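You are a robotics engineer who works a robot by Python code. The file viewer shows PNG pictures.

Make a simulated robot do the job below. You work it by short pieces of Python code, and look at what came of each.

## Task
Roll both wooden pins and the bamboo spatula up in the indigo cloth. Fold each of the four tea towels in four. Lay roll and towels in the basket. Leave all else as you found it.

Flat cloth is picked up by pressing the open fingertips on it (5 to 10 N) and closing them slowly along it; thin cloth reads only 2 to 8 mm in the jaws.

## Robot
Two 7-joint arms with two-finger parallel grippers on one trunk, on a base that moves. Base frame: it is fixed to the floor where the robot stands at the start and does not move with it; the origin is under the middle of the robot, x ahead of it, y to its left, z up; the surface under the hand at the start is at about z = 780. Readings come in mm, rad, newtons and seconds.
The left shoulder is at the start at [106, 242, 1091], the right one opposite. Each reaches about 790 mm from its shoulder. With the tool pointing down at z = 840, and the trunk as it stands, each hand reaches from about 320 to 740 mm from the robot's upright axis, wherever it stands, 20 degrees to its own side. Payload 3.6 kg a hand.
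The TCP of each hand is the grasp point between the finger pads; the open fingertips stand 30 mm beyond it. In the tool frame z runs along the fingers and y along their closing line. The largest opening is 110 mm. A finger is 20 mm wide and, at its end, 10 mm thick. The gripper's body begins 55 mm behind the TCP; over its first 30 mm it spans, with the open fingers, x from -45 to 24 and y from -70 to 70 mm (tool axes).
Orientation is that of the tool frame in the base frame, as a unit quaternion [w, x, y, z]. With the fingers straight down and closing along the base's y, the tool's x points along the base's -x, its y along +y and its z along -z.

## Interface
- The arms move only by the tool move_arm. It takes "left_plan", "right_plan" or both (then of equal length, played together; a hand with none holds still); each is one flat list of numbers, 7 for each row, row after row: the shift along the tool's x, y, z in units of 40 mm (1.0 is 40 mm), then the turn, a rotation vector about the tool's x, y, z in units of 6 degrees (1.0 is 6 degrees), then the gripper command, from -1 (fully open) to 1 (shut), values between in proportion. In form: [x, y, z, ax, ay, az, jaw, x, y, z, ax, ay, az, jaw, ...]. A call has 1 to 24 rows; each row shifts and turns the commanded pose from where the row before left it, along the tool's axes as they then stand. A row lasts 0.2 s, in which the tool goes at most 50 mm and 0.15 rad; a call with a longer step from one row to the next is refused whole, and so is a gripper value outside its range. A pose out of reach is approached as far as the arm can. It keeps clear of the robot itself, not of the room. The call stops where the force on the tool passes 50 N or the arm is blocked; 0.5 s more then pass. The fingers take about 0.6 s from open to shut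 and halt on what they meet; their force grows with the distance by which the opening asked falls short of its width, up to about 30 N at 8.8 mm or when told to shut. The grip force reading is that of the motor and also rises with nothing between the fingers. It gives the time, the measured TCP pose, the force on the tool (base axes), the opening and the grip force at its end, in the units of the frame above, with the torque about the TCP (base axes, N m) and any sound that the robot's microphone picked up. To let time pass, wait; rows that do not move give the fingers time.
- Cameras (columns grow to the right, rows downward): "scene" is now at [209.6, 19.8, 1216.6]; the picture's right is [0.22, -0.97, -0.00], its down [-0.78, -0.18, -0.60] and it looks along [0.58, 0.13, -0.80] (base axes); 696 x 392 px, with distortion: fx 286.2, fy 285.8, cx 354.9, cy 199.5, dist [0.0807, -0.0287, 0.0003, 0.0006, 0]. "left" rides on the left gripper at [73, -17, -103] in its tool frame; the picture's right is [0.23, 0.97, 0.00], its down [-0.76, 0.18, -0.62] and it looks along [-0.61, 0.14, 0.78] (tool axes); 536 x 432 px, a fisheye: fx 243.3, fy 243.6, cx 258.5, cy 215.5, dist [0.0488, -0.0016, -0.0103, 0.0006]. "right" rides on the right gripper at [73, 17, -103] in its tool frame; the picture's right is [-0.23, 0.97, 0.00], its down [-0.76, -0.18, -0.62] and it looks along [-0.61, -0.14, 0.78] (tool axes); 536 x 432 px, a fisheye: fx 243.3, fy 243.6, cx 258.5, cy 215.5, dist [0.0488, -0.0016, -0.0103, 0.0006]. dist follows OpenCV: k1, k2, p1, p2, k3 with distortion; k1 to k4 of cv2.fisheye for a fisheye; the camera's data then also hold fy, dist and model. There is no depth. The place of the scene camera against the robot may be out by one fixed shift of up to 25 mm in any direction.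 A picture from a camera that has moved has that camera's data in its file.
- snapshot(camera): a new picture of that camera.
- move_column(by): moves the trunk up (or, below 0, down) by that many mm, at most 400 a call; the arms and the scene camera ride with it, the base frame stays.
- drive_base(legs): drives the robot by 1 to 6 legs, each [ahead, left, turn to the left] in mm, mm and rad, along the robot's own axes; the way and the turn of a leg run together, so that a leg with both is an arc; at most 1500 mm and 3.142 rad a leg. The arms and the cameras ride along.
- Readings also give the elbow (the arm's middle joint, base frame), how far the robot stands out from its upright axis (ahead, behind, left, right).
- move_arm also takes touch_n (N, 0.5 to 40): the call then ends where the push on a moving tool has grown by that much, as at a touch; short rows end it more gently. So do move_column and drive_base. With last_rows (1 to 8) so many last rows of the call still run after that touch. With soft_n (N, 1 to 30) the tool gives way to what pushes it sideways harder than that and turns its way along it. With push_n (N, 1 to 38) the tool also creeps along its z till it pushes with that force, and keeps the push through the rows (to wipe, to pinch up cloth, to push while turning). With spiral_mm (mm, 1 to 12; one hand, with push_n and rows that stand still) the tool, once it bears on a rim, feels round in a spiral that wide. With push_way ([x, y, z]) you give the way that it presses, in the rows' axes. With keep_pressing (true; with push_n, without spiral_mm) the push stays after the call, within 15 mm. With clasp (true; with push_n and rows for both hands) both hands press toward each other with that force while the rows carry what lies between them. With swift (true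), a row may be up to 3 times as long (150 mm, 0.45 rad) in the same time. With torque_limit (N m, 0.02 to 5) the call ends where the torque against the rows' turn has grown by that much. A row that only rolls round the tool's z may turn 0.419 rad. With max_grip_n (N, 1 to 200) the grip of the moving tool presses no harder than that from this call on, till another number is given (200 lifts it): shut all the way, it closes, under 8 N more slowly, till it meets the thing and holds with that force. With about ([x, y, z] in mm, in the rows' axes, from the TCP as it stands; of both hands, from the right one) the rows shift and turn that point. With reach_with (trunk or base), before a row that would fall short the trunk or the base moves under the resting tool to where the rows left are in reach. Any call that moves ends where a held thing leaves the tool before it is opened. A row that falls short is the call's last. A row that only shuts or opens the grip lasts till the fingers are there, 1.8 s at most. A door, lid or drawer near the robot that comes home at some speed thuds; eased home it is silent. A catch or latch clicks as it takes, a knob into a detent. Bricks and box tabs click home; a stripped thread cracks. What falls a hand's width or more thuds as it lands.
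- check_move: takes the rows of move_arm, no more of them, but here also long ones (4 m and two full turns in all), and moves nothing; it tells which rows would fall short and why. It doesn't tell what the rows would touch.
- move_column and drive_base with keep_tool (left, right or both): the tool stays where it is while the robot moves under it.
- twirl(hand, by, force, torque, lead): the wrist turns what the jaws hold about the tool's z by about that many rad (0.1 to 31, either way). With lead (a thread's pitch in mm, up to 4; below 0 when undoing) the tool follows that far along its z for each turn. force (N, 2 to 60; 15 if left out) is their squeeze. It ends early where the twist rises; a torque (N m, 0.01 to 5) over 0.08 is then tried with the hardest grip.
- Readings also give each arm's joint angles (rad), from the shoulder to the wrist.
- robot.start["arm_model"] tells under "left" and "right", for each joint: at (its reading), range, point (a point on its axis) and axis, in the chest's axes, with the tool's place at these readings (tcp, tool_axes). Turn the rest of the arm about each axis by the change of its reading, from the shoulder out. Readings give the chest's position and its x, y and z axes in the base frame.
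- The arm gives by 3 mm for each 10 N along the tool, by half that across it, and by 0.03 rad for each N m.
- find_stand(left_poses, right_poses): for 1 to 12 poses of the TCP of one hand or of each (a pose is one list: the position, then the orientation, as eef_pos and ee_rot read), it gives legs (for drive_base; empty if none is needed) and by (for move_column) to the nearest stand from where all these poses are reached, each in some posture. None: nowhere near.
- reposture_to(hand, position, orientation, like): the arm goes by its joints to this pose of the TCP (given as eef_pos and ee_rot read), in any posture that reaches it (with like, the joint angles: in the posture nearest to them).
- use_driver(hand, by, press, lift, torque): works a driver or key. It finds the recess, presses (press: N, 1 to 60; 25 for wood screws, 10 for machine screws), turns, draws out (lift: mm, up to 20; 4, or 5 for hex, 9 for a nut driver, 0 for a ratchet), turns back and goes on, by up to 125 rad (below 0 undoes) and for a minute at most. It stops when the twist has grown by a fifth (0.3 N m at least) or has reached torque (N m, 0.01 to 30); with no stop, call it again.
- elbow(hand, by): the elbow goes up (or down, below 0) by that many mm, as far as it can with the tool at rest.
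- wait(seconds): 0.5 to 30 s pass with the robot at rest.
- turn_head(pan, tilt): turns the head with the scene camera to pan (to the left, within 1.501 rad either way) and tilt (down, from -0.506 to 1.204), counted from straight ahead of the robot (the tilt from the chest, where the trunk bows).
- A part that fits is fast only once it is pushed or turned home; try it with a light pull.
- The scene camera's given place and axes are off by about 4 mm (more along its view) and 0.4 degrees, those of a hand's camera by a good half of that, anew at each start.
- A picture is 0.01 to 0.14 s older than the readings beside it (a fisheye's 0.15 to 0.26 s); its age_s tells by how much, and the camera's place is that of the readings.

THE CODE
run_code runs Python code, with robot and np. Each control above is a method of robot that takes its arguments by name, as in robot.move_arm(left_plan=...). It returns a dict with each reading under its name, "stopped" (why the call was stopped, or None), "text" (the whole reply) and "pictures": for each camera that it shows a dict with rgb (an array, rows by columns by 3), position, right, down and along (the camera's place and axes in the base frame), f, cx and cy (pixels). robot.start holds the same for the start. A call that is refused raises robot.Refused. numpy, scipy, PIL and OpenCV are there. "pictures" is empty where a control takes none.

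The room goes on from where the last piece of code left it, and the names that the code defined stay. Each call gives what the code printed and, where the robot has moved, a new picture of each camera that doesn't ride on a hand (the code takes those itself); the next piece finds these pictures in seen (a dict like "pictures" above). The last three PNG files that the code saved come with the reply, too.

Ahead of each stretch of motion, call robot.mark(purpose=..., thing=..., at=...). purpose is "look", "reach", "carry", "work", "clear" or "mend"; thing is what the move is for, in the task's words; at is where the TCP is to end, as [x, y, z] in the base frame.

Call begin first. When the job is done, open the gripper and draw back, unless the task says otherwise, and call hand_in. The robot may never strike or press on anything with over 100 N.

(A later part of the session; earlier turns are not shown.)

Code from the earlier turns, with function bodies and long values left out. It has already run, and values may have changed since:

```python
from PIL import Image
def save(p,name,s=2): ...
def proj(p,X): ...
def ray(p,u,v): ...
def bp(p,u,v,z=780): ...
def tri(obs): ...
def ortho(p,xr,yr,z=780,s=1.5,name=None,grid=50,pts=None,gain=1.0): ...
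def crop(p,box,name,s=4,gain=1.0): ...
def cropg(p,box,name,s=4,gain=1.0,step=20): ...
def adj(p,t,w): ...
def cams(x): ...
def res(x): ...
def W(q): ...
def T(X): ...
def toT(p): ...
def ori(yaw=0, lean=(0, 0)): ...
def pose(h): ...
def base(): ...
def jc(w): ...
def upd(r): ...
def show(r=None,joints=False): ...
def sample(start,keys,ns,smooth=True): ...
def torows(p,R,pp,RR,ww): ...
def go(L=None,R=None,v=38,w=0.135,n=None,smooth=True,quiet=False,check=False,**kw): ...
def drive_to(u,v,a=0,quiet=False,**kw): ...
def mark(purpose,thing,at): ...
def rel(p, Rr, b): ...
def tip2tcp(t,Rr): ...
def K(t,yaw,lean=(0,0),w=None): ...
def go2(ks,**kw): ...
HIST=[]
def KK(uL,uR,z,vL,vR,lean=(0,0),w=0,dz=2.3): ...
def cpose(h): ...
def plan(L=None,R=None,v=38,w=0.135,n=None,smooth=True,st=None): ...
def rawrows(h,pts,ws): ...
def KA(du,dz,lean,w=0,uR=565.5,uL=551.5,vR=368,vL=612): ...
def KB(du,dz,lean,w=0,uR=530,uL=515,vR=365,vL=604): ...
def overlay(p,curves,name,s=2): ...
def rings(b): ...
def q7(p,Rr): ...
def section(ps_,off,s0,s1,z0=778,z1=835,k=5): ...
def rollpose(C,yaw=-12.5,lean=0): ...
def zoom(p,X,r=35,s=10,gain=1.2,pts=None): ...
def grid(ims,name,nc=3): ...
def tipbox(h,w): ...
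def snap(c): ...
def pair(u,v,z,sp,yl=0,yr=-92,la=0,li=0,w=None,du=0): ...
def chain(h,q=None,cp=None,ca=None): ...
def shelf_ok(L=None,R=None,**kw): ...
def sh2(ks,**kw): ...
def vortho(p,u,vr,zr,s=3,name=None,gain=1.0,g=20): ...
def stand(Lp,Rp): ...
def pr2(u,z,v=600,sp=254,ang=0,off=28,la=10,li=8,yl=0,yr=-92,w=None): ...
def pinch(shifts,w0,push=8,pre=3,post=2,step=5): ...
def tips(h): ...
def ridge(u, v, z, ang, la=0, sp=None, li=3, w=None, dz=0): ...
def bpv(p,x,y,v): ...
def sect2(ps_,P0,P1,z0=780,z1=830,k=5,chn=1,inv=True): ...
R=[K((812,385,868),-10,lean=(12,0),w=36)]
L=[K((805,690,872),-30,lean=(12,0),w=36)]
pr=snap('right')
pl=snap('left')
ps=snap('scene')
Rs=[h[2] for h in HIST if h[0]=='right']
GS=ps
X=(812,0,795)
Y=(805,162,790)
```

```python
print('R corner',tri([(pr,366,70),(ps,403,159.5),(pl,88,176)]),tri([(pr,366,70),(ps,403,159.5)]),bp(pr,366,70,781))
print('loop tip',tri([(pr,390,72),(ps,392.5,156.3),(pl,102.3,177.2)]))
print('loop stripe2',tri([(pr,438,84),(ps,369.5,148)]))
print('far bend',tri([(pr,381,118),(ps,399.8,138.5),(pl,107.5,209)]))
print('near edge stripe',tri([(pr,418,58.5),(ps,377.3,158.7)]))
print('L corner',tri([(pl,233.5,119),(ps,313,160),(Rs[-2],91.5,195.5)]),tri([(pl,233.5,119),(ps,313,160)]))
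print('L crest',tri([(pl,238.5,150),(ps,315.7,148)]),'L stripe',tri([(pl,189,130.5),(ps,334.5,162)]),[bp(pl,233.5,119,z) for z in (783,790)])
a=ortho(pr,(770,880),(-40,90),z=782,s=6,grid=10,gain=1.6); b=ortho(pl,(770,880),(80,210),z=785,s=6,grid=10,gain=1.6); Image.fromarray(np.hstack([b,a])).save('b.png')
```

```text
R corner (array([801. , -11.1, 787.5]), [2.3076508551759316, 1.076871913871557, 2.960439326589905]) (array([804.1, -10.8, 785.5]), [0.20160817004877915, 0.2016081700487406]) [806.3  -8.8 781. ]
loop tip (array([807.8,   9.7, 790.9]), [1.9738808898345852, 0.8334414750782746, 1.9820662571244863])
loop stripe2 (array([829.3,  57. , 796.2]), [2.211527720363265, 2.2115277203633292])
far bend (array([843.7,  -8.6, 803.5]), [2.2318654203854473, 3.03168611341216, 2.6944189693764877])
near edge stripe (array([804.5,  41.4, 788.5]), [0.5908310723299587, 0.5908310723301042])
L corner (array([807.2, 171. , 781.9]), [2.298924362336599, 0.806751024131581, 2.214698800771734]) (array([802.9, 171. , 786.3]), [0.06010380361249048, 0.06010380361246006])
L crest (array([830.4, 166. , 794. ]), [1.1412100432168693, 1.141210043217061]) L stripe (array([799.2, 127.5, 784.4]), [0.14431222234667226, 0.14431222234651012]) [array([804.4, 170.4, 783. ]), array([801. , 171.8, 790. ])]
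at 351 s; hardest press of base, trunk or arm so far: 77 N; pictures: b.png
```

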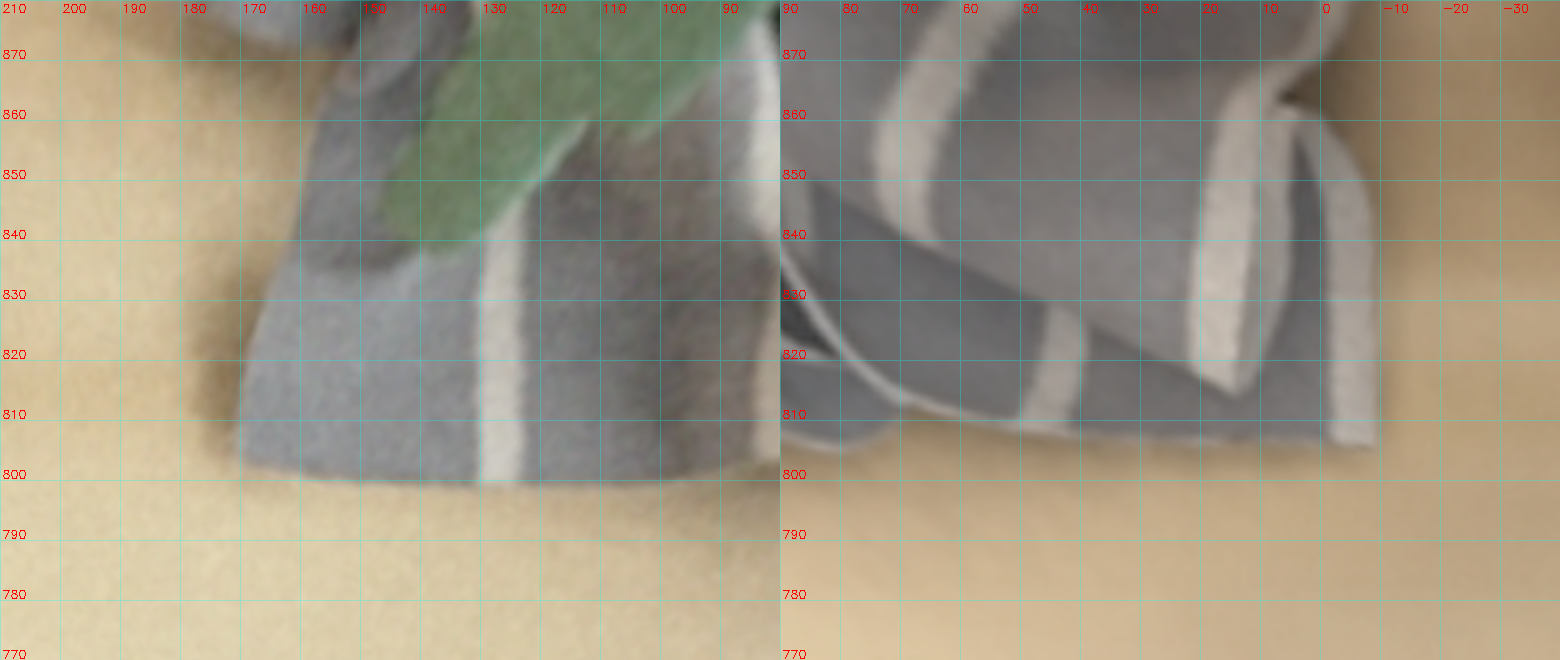

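```python
kL=K((804,150,788.5),0,w=34)
L=[K((802,156,822),-4,lean=(3,0),w=34),kL]; R=[K((794,-62,850),-4,lean=(6,0),w=34),K((792,-40,838),0,lean=(3,0),w=34)]
t=go(L=L,R=R,check=True)
mark('reach','grey tea towel',kL[0])
r=go(L=L,R=R,v=[34,18],quiet=True)
pinch({'left':[0,0,0]},34,push=8,step=7)
pl=snap('left'); pr=snap('right'); save(pl,'l.png')
ortho(pr,(770,880),(-40,90),z=782,s=7,grid=10,gain=1.6,name='b.png')
```

```text
5 rows: every row is in reach
  | left joints allow a turn about the tool's z of: [4.363, -1.571]
  | hardest press of base, trunk or arm so far: 77 N
  | stops so far: 2, the hardest at 63 N
left p [803.5 149.2 817. ] z [0.01, -0.0, -1.0] yaw -0 F [-0.   1.3  7.7] w 2.8 g 6.0 
right p [790.4 -41.4 867.8] z [0.06, -0.0, -1.0] yaw -0 F [3.3 1.4 1.3] w 35.6 g 0.1 
t 360.8 base 170 100 -0.010
at 361 s; hardest press of base, trunk or arm so far: 77 N; pictures: scene, l.png, b.png
```

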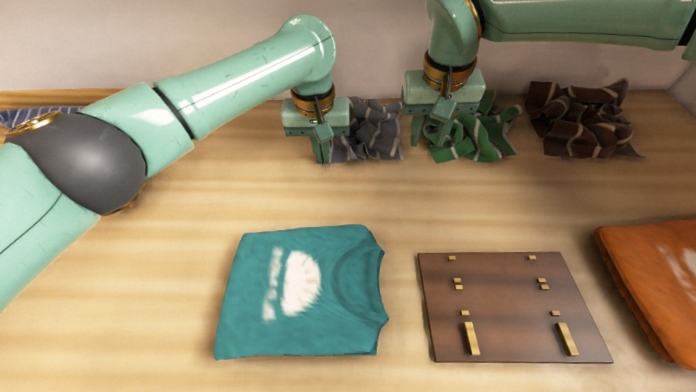

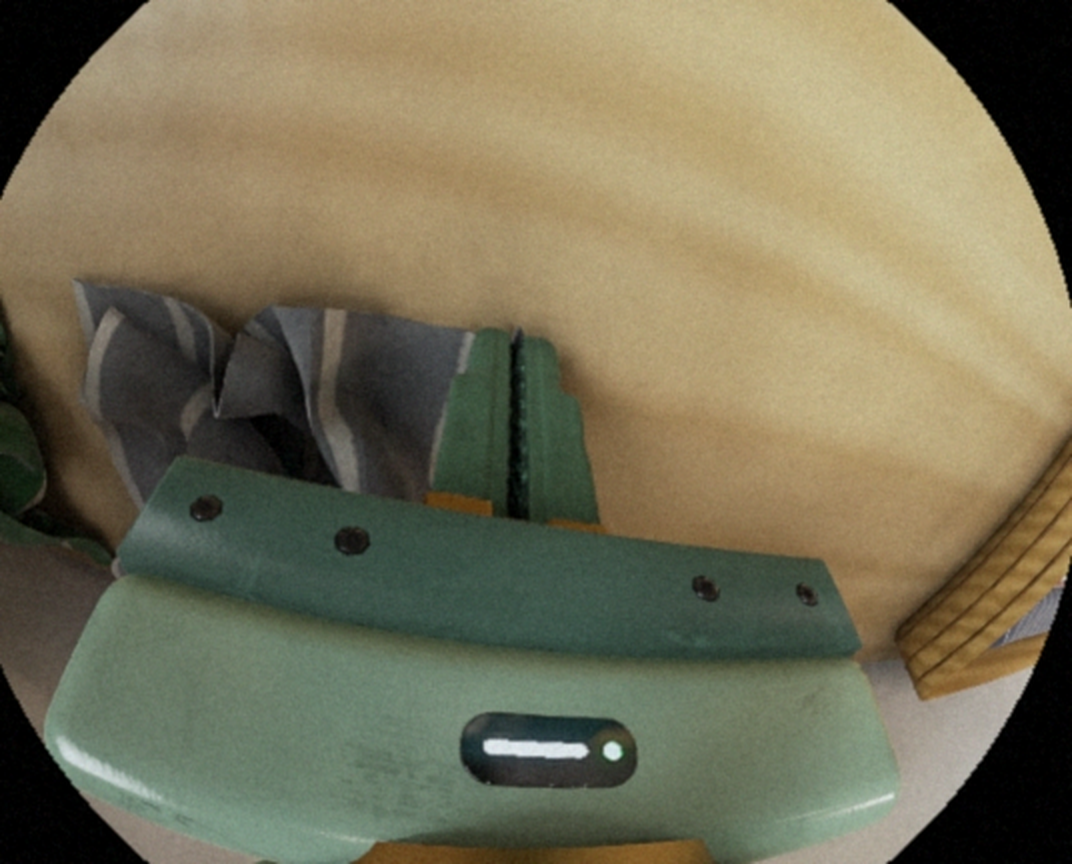

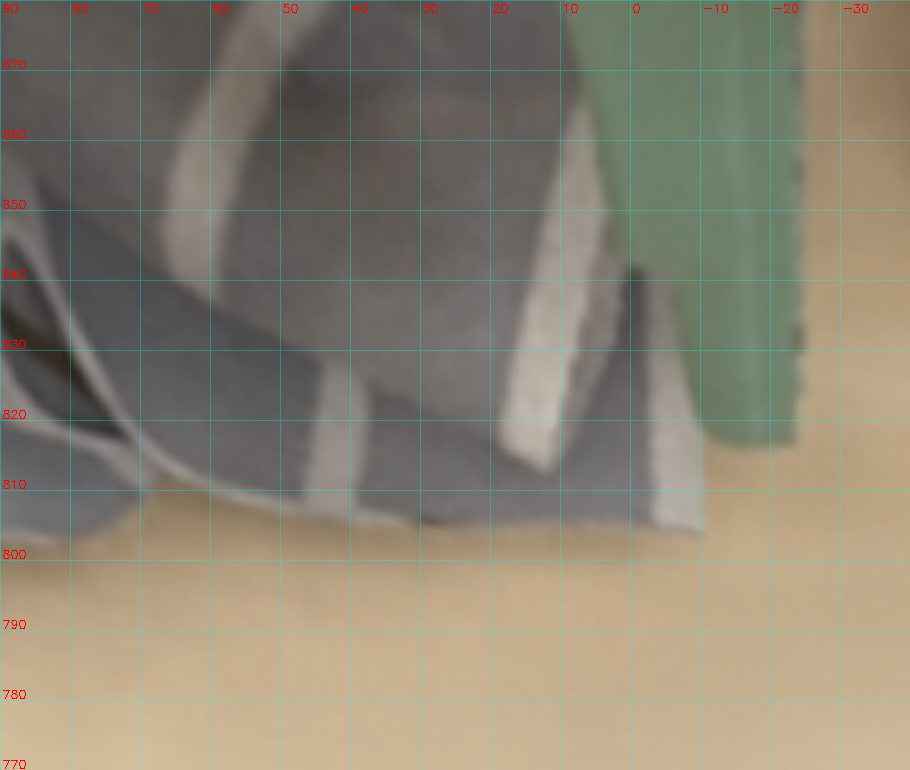

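```python
kR=K((802,10,784),0,w=34)
mark('reach','grey tea towel',kR[0])
r=go(L=[K((803,172,795),0,lean=(0,-3)),K((803,176,798),0,lean=(0,-5))],R=[K((796,2,806),0,w=34),kR],v=[28,14],quiet=True)
pr0=snap('right')
pinch({'right':[0,0,0]},34,push=8,step=7)
pl=snap('left'); pr=snap('right'); save(pr,'r.png')
grid([zoom(pr0,(808,10,785),60,7,1.7),zoom(pr,(808,10,785),60,7,1.7),zoom(pl,(808,20,785),42,10,1.7)],'a.png',nc=2)
```

```text
| right joints allow a turn about the tool's z of: [5.934, -0.175]
  | hardest press of base, trunk or arm so far: 77 N
  | stops so far: 2, the hardest at 63 N
left p [802.4 178.2 827.6] z [-0.0, -0.08, -1.0] yaw 0 F [-0.4  0.3 -0.1] w 2.2 g 3.9 
right p [801.8  10.1 811.7] z [-0.0, -0.0, -1.0] yaw -0 F [3.7 0.5 8.2] w 2.2 g 30.0 
t 365.1 base 170 100 -0.010
at 365 s; hardest press of base, trunk or arm so far: 77 N; pictures: scene, r.png, a.png
```

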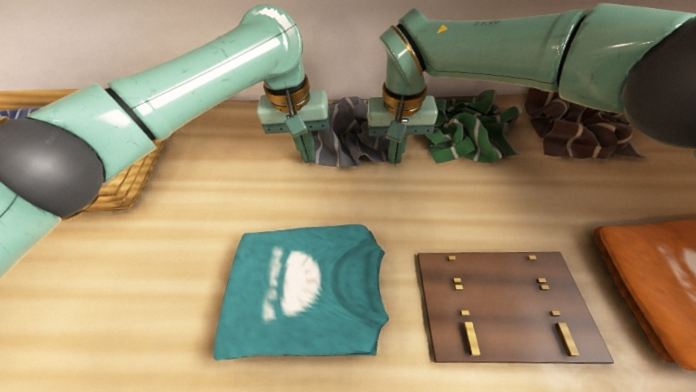

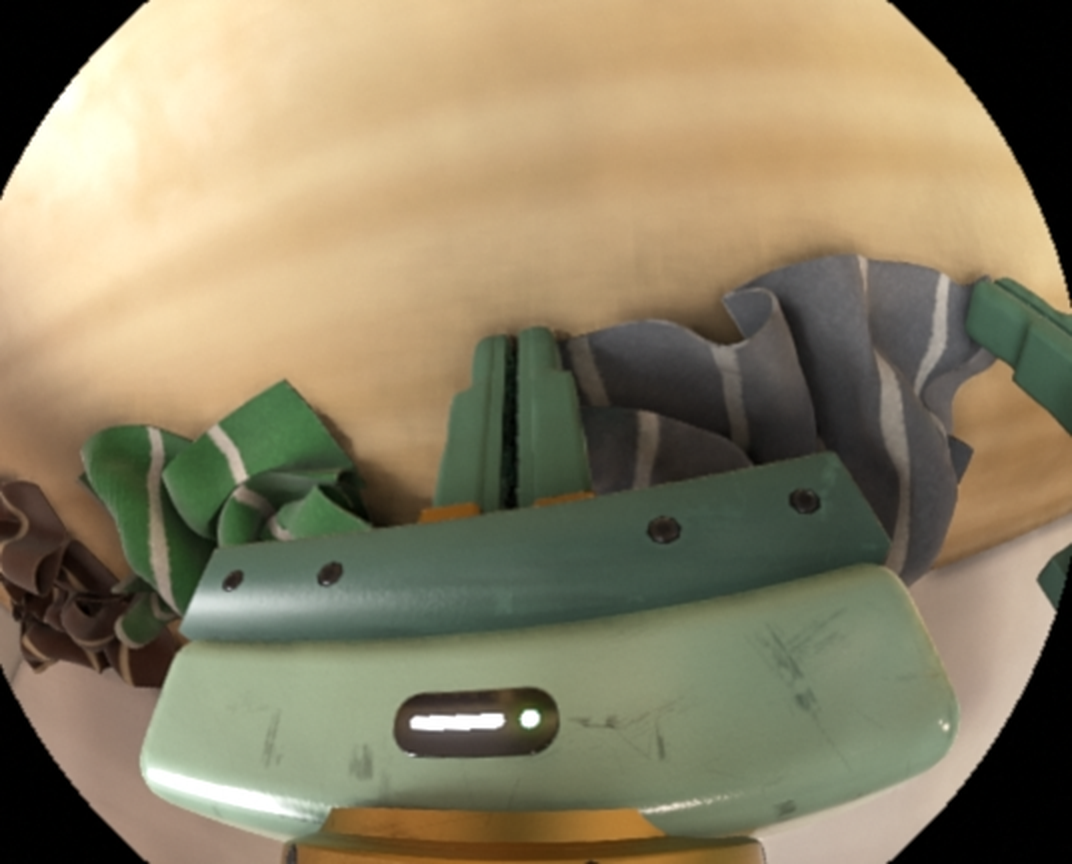

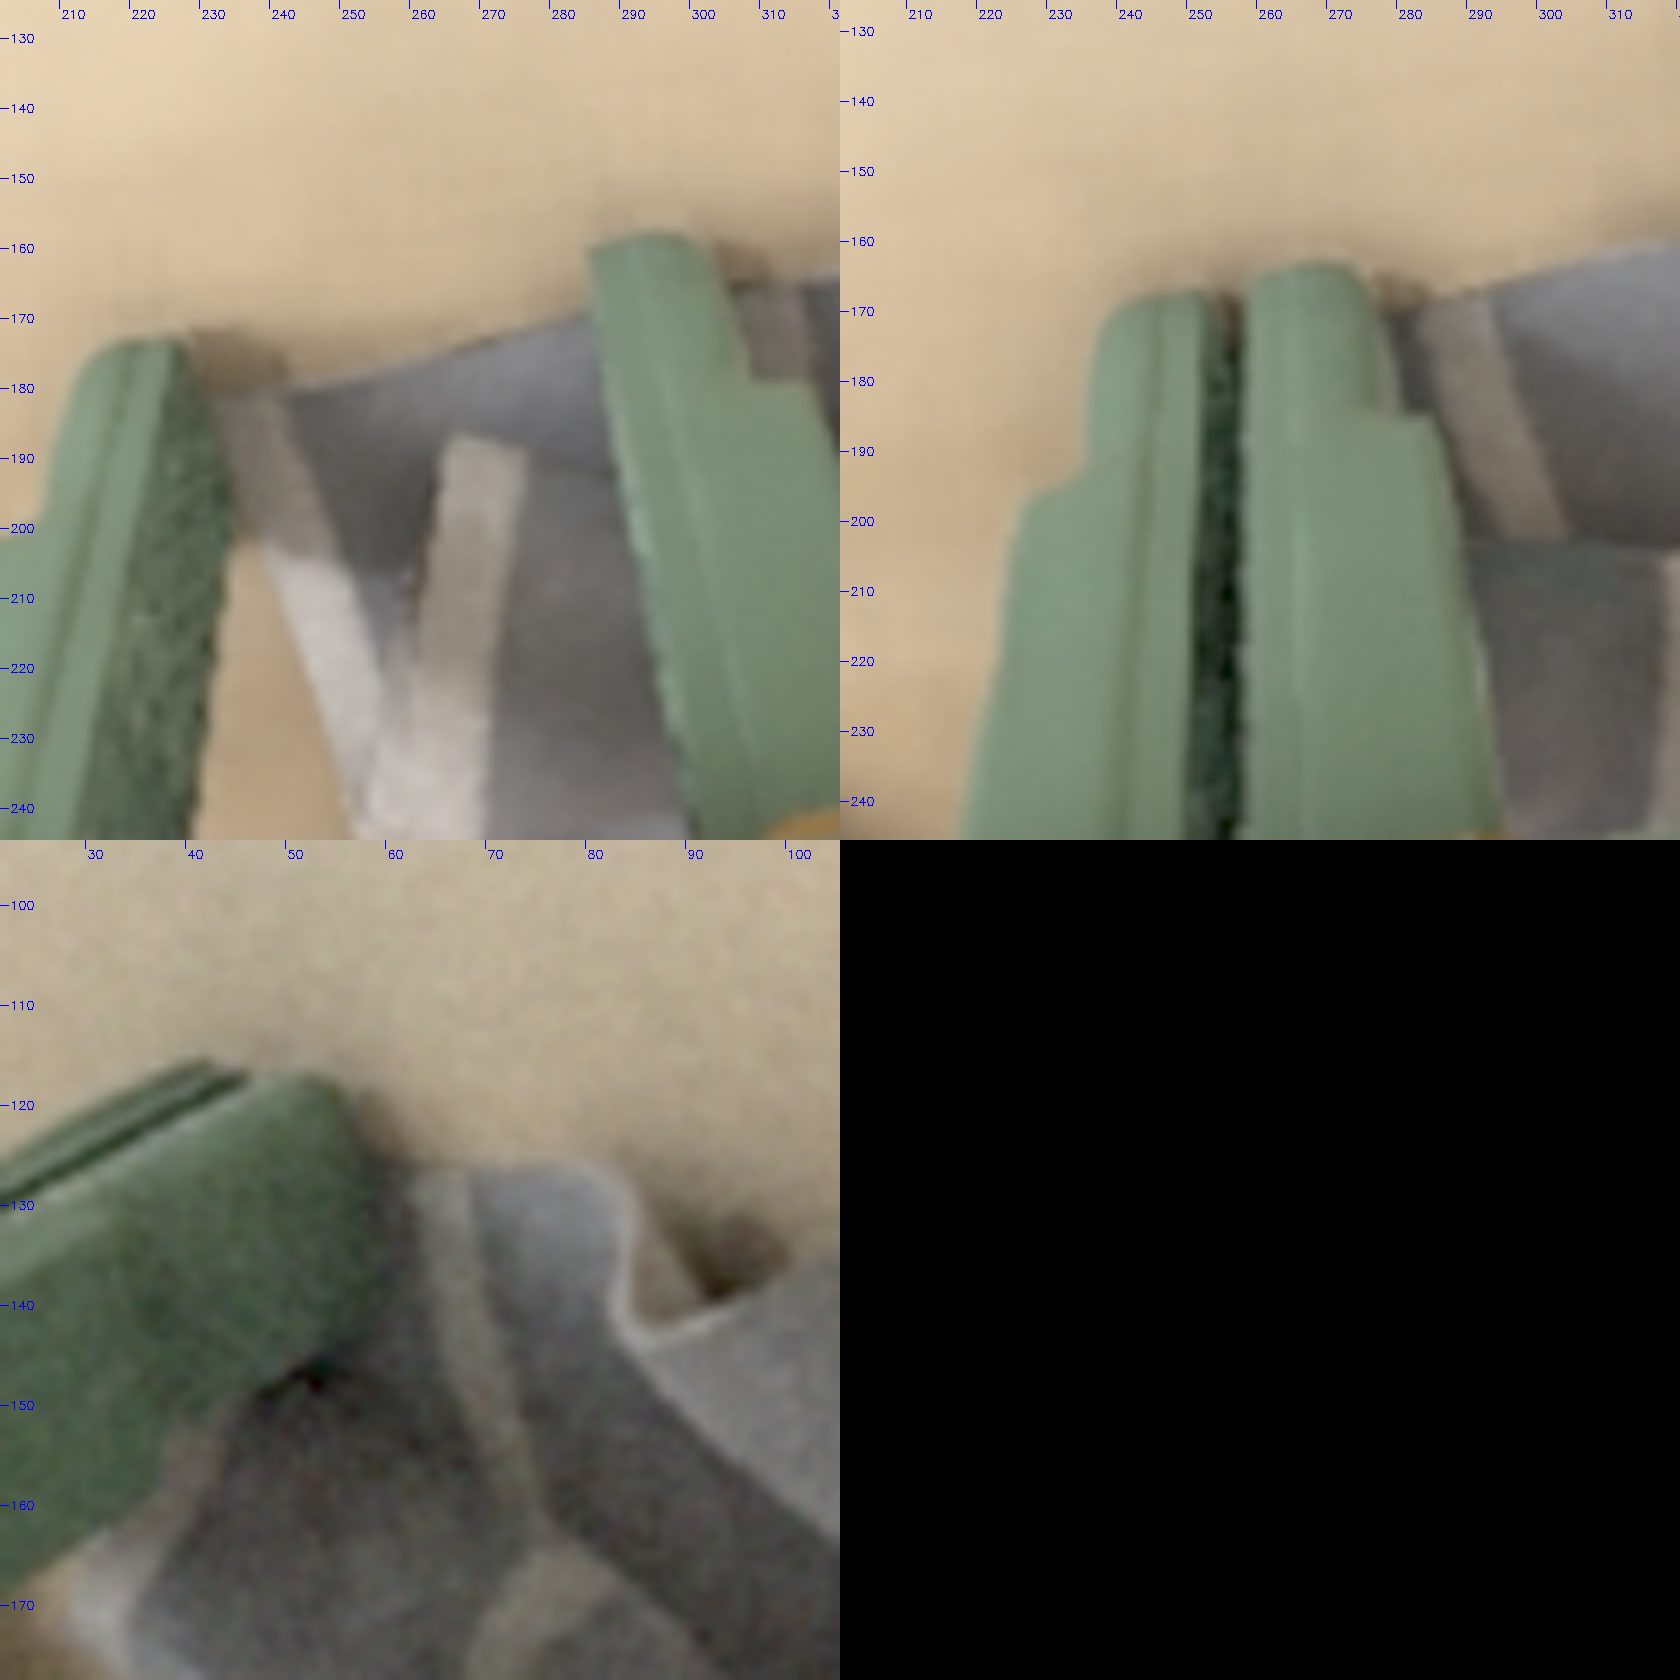

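```python
def pr2(u,z,v=600,sp=228,ang=0,off=0,la=10,li=8,yl=0,yr=0,w=None):
    a=np.radians(ang)
    return (K((u,v+sp/2,z),yl,lean=(la,-li),w=w),K((u+off*np.sin(a),v-sp/2,z-off*np.cos(a)),yr,lean=(la,li),w=w))
vb=base()[1]
ks=[pr2(792,818,v=94,sp=190,la=4,li=5,yr=-4),pr2(742,880,v=97,sp=220,la=14,yr=-8),pr2(682,950,v=vb,sp=226,la=26,yr=-10),pr2(662,1050,v=vb,sp=226,la=30,yr=-10)]
ks2=[pr2(650,1165,v=vb,sp=226,la=32,yr=-10),pr2(560,1245,v=vb,sp=226,la=32,yr=-10)]
print('shelf',sh2(ks+ks2)); t=go2(ks+ks2,check=True)
if 'every row' in t:
    mark('carry','grey tea towel',(545,vb,1270))
    r=go2(ks,v=[20,32,38,40])
    pl=snap('left'); pr=snap('right'); ps=snap('scene'); save(pl,'l.png'); save(pr,'r.png'); save(ps,'s.png')
```

```text
shelf 58
19 rows: every row is in reach
  | left joints allow a turn about the tool's z of: [5.585, -1.047]
  | right joints allow a turn about the tool's z of: [5.585, -1.047]
  | hardest press of base, trunk or arm so far: 77 N
  | stops so far: 2, the hardest at 63 N
left p [ 647.6  219.2 1075.7] z [0.49, -0.14, -0.86] yaw -2 F [-0.3  0.  -0.3] w 2.2 g 4.4 
right p [ 647.3  -18.3 1077. ] z [0.49, 0.14, -0.86] yaw -7 F [2.7 1.  1.1] w 2.2 g 30.2 
t 368.0 base 170 100 -0.010
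at 368 s; hardest press of base, trunk or arm so far: 77 N; pictures: scene, l.png, r.png, s.png
```

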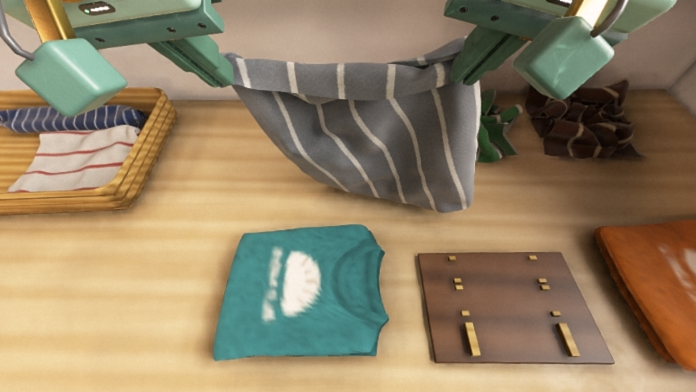

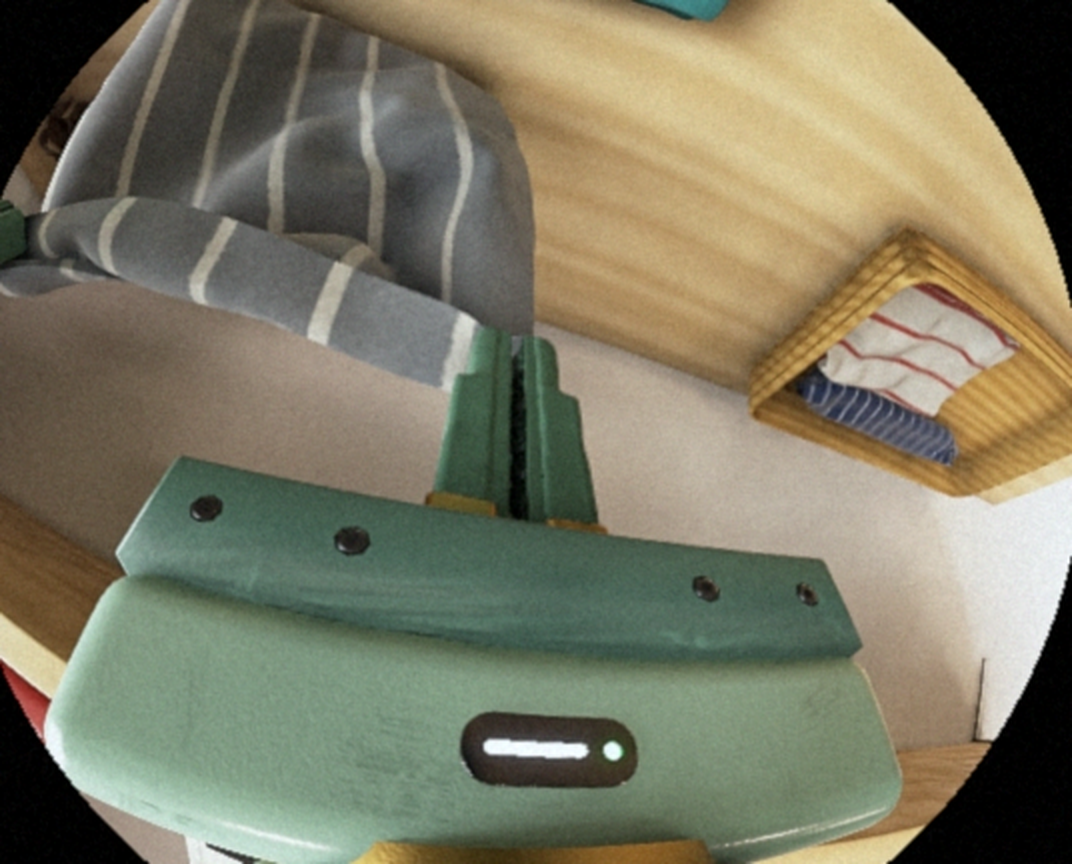

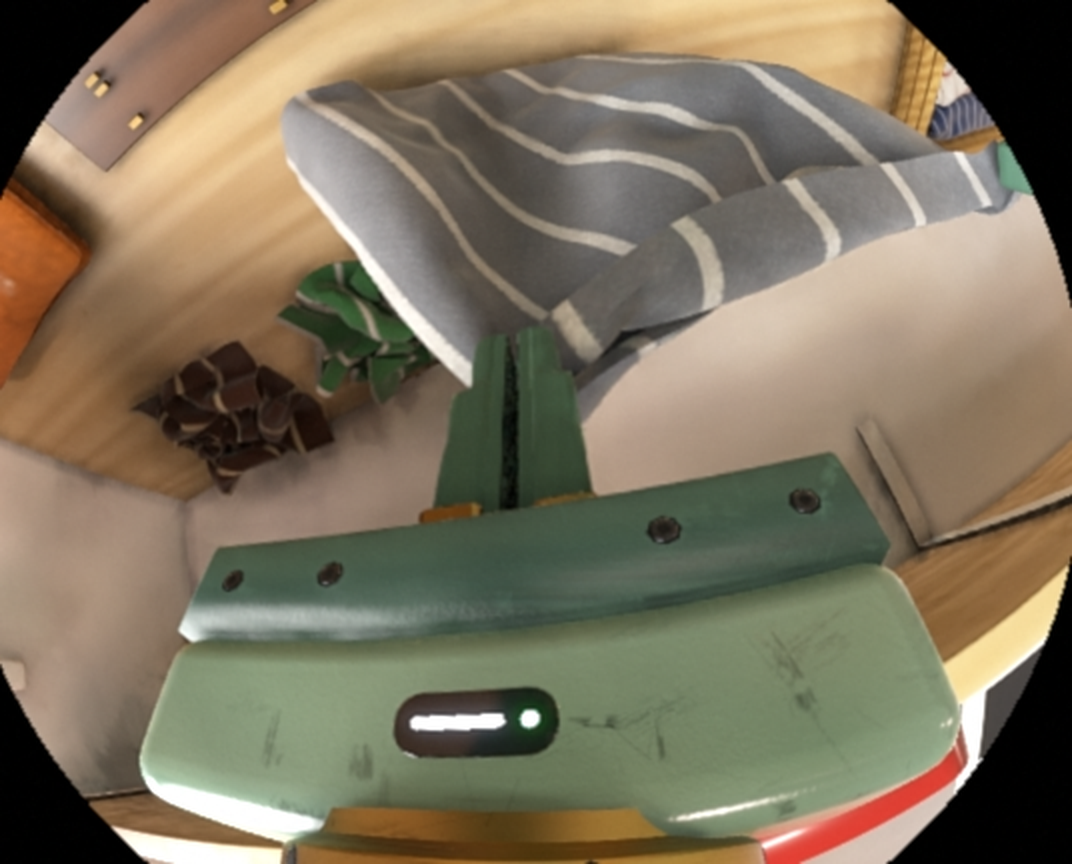

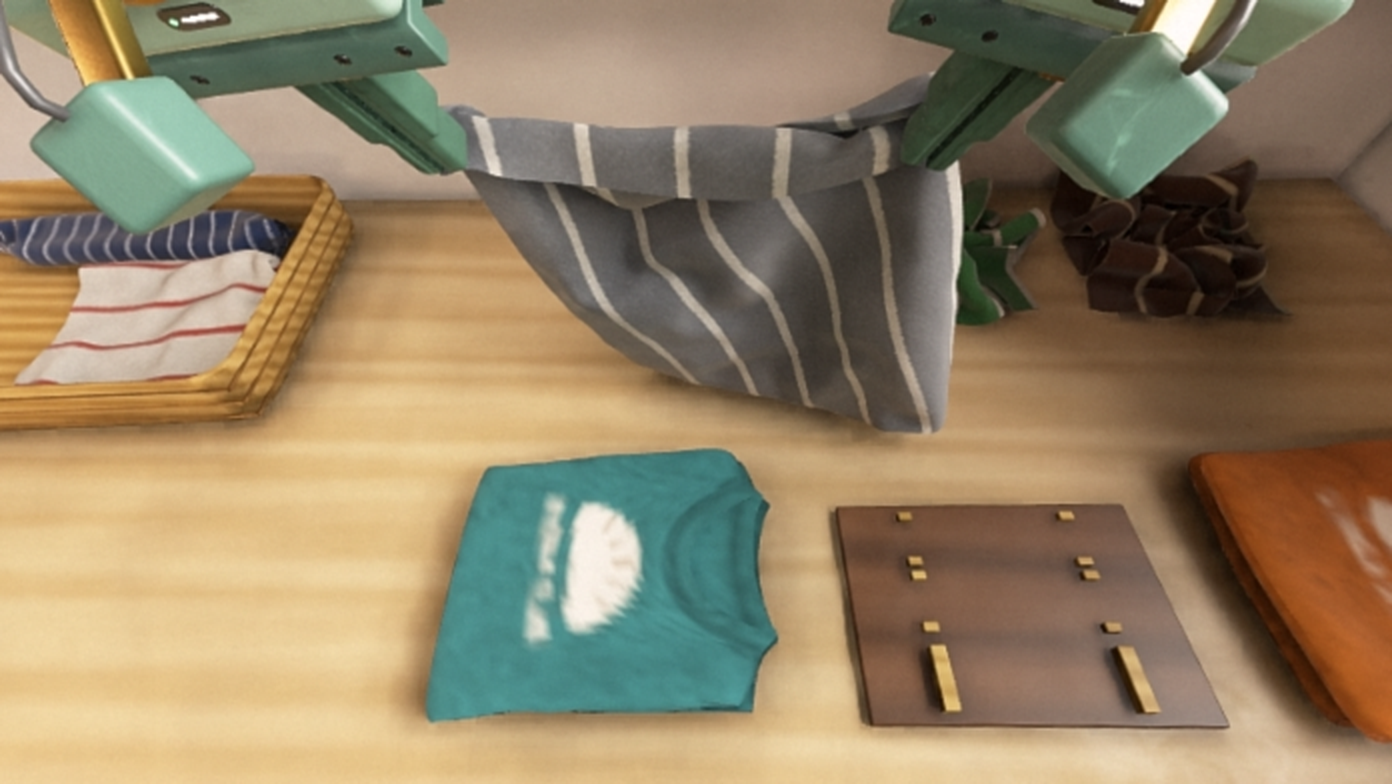

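```python
ortho(ps,(420,800),(-150,330),z=783,s=3,grid=20,name='a.png',gain=1.2)
ortho(GS,(420,800),(-150,330),z=812,s=3,grid=20,name='b.png',gain=1.2)
grid([zoom(pr,tips('right'),60,7,1.3),zoom(ps,tips('right'),42,10,1.5),zoom(pl,tips('right'),42,10,1.7)],'c.png',nc=2)
```

```text
at 368 s; hardest press of base, trunk or arm so far: 77 N; pictures: a.png, b.png, c.png
```

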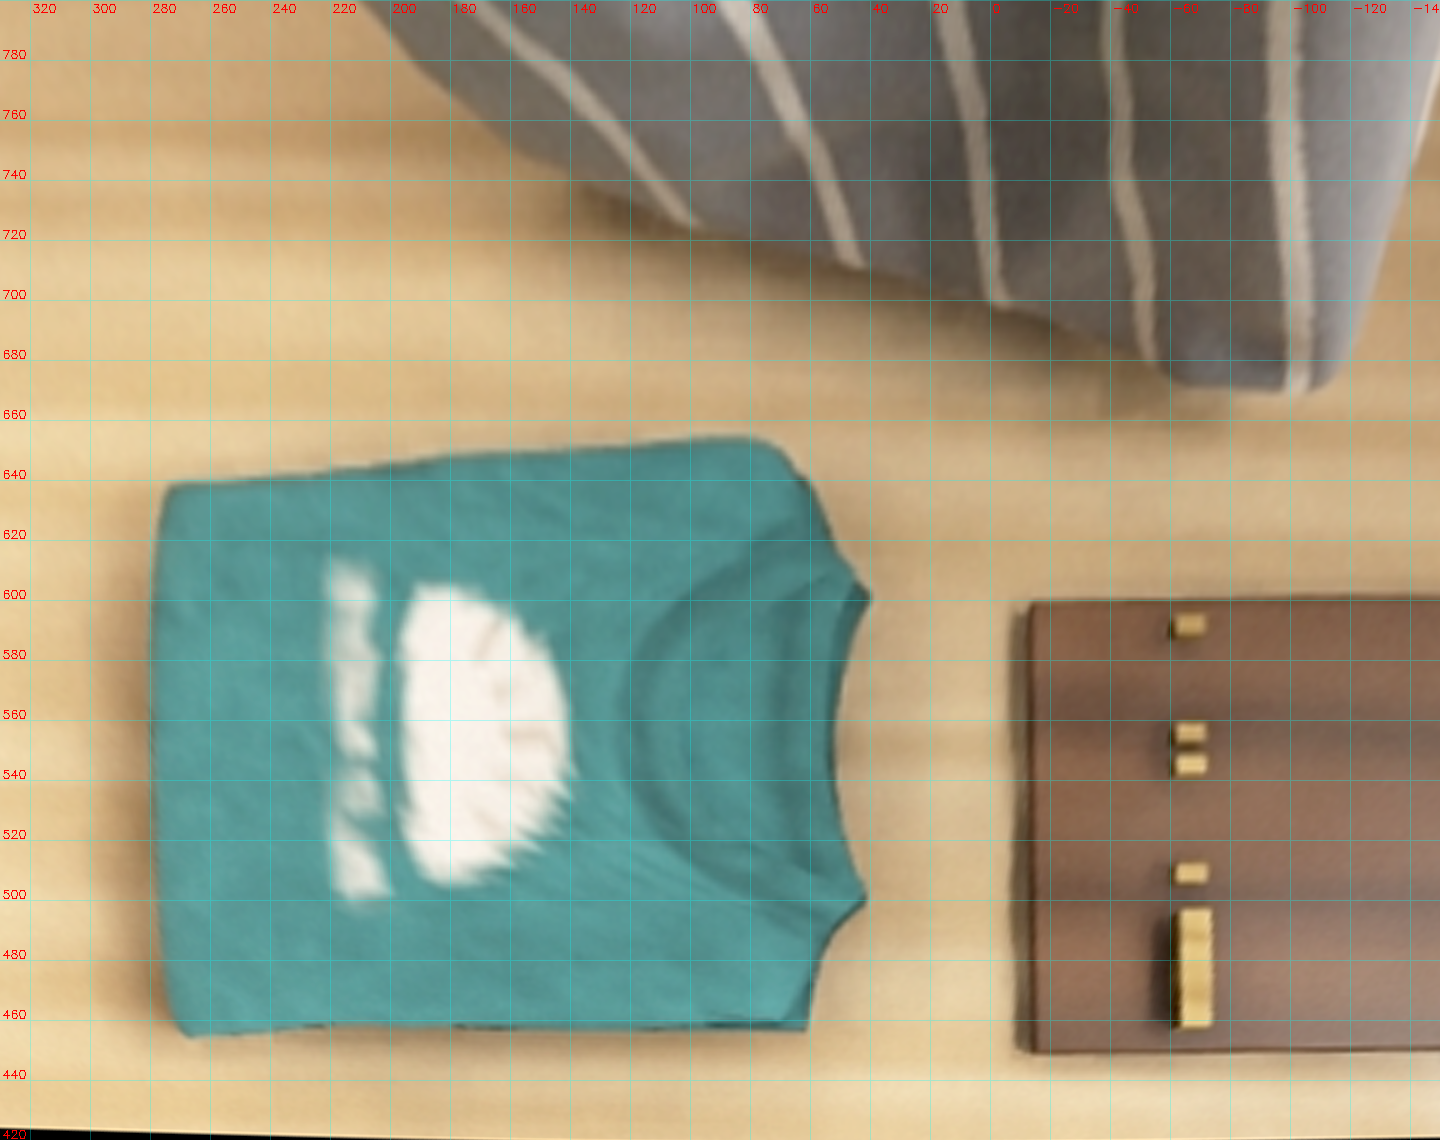

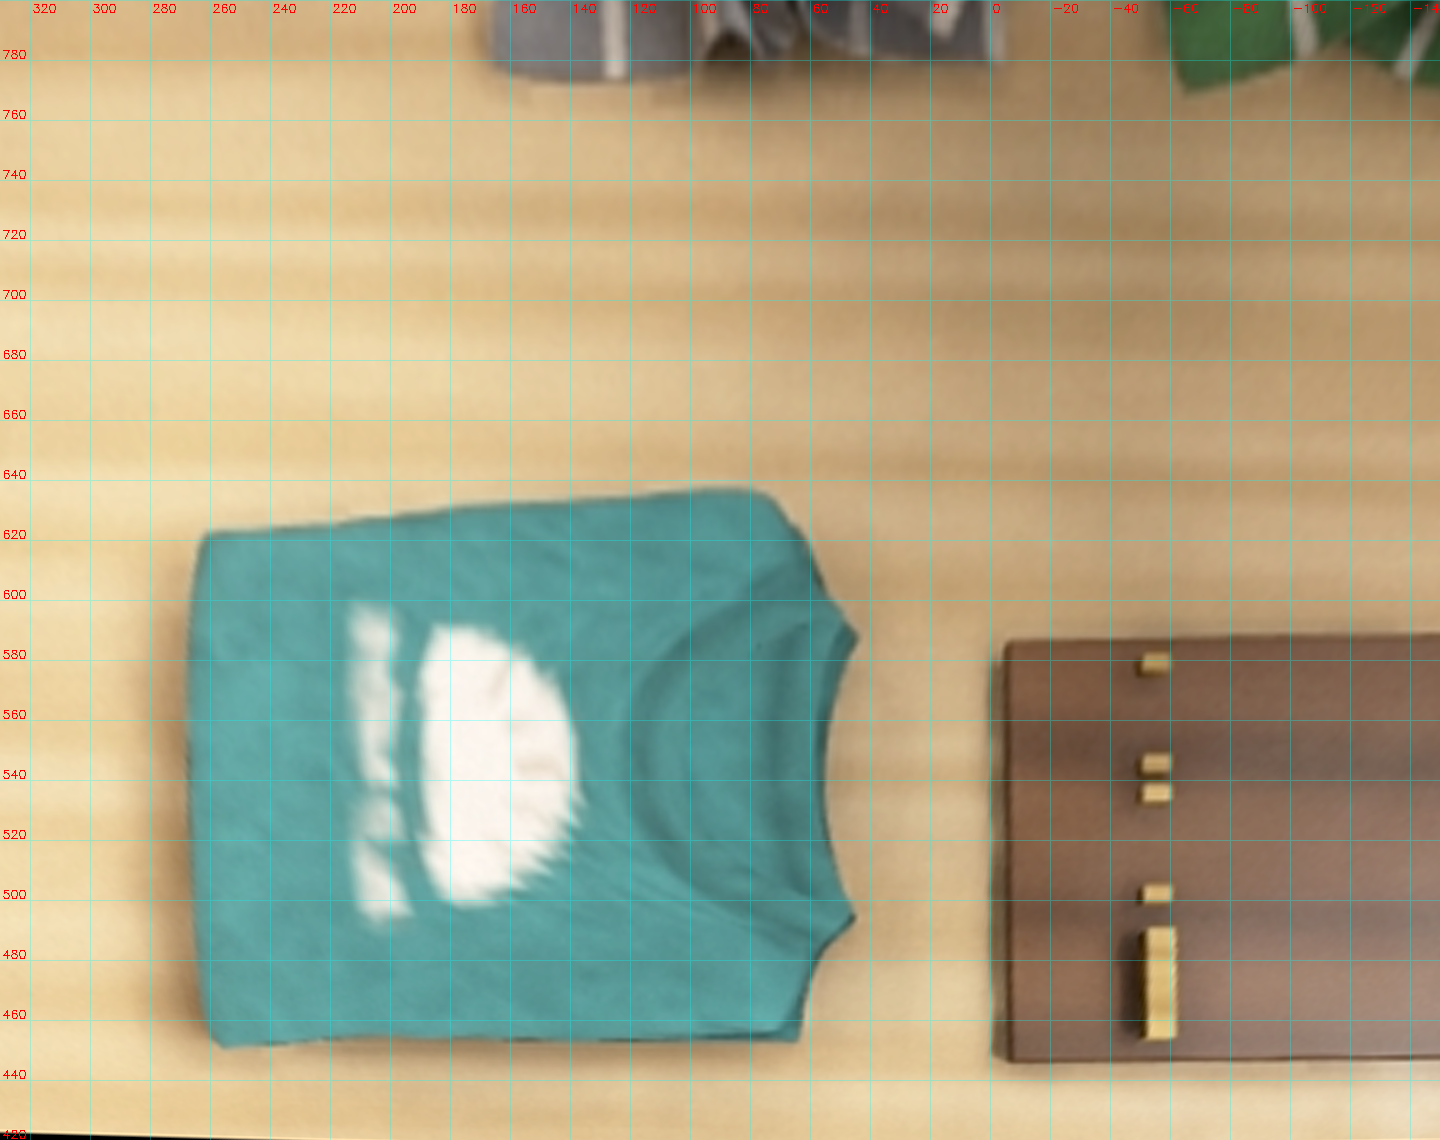

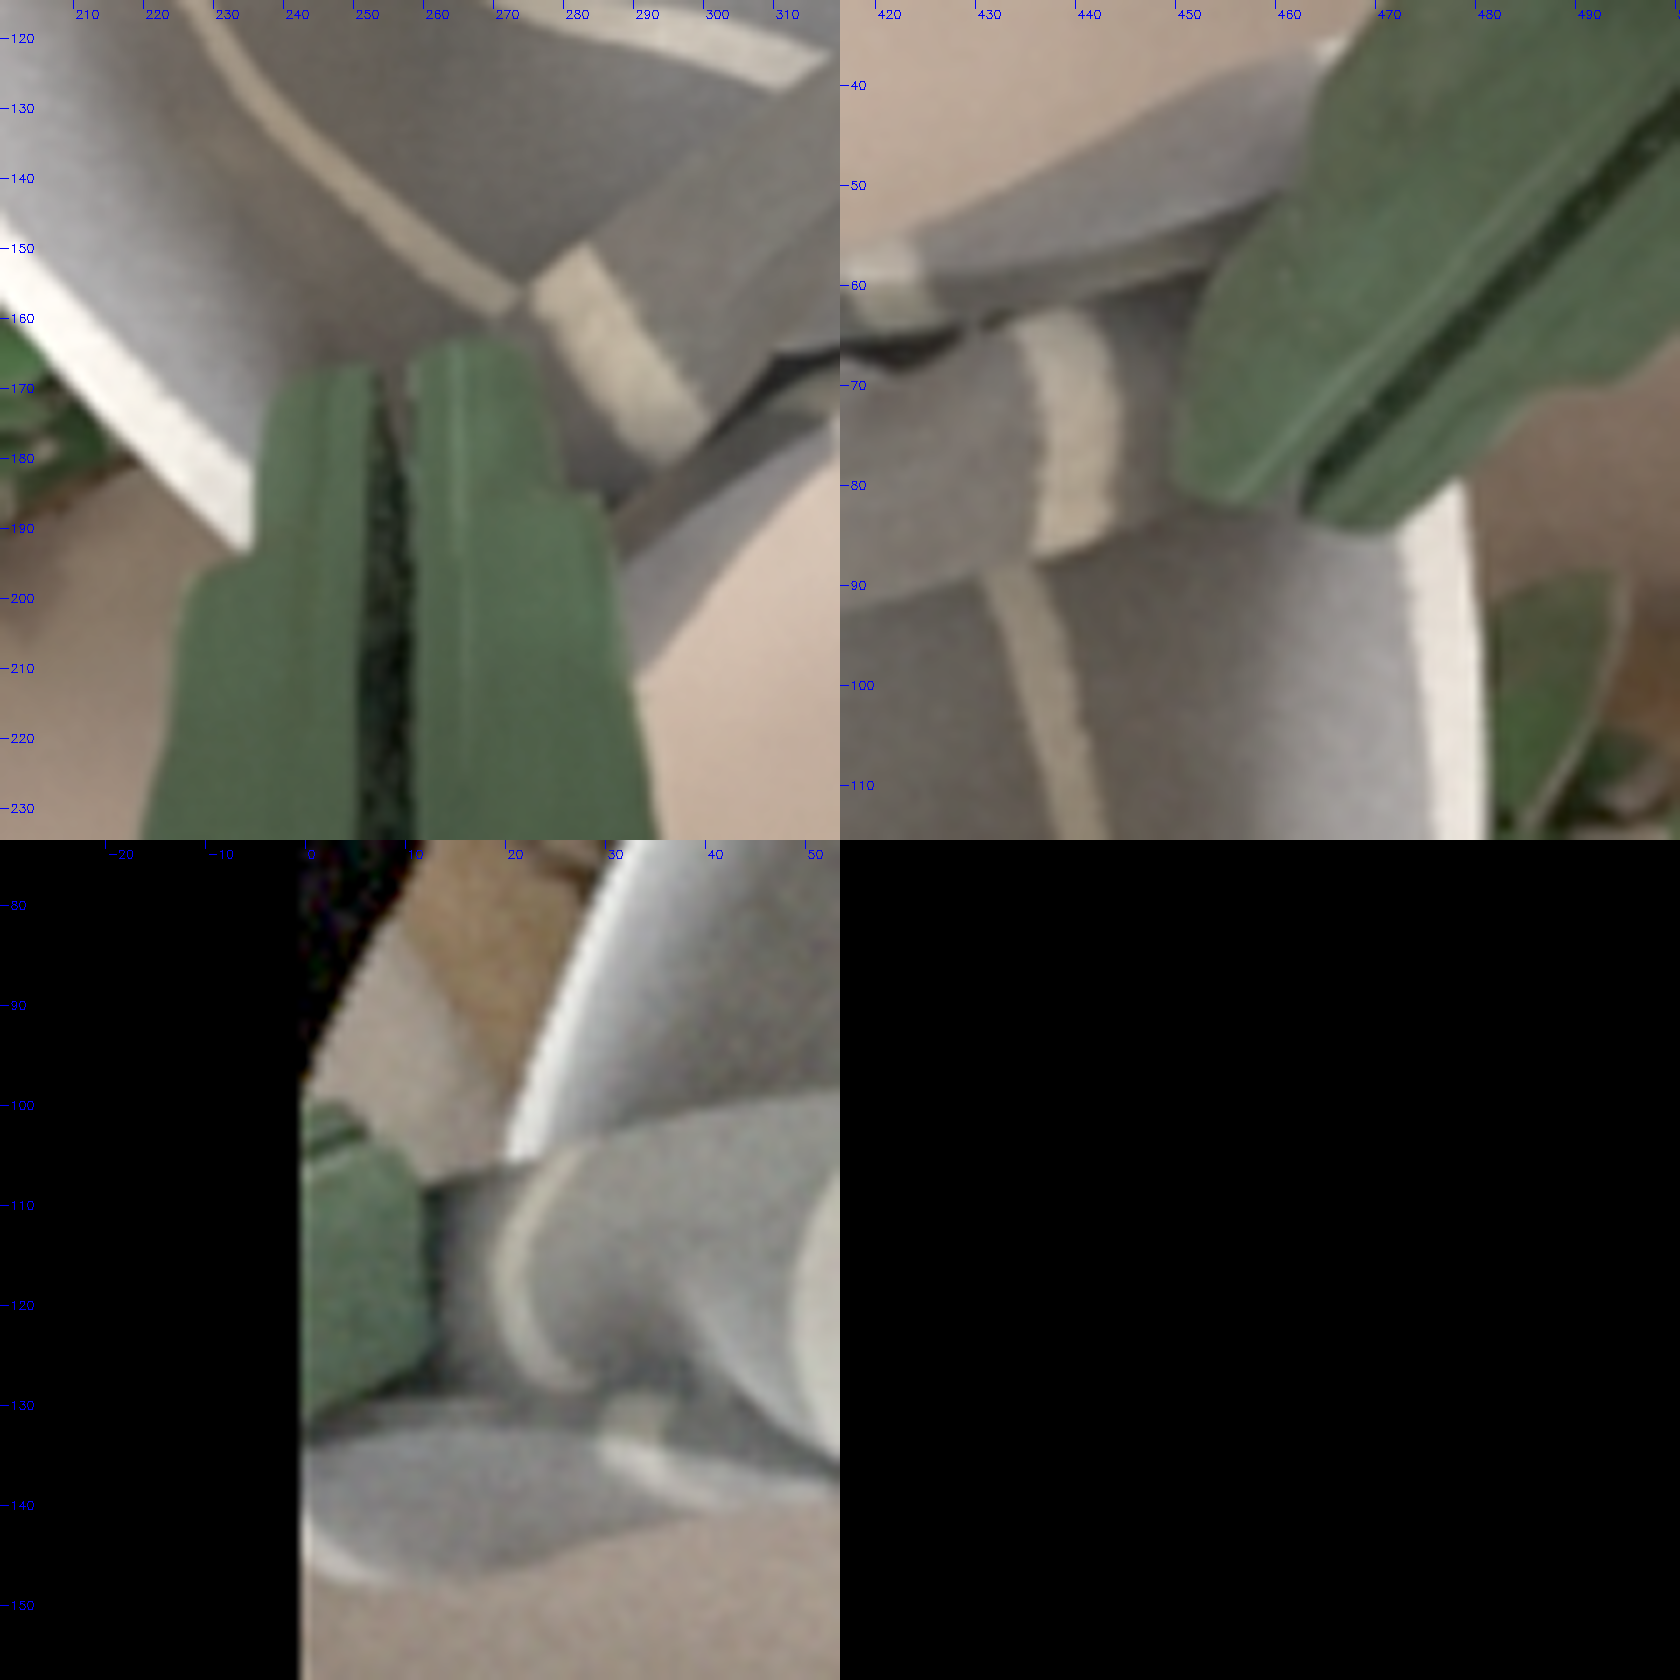

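```python
ks=[pr2(722,968,v=128,sp=222,la=34,yr=-10),pr2(790,905,v=150,sp=218,la=28,yr=-10),pr2(792,862,v=148,sp=214,la=18,yr=-8),
    (K((745,232,845),0,lean=(10,-6)),K((730,24,818),-4,lean=(8,4))),(K((700,214,835),0,lean=(5,-6)),K((668,10,785),0,lean=(-3,0)))]
print('shelf',sh2(ks)); t=go2(ks,check=True)
if 'every row' in t:
    mark('mend','grey tea towel',(625,10,812))
    r=go2(ks,v=[36,34,26,28,22])
    pr=snap('right'); ps=snap('scene'); save(pr,'r.png'); ortho(ps,(580,900),(-150,330),z=785,s=3,grid=20,name='a.png',gain=1.3)
```

```text
shelf 49
12 rows: every row is in reach
  | left joints allow a turn about the tool's z of: [5.061, -1.222]
  | right joints allow a turn about the tool's z of: [5.76, -0.698]
  | hardest press of base, trunk or arm so far: 77 N
  | stops so far: 2, the hardest at 63 N
left p [698.2 217.8 864.5] z [0.09, -0.1, -0.99] yaw -0 F [ 0.1  0.1 -0.3] w 2.2 g 4.4 
right p [670.2   8.7 814.7] z [-0.05, -0.0, -1.0] yaw -0 F [4.1 1.6 1.9] w 2.0 g 30.1 
t 375.6 base 170 100 -0.010
at 376 s; hardest press of base, trunk or arm so far: 77 N; pictures: scene, r.png, a.png
```

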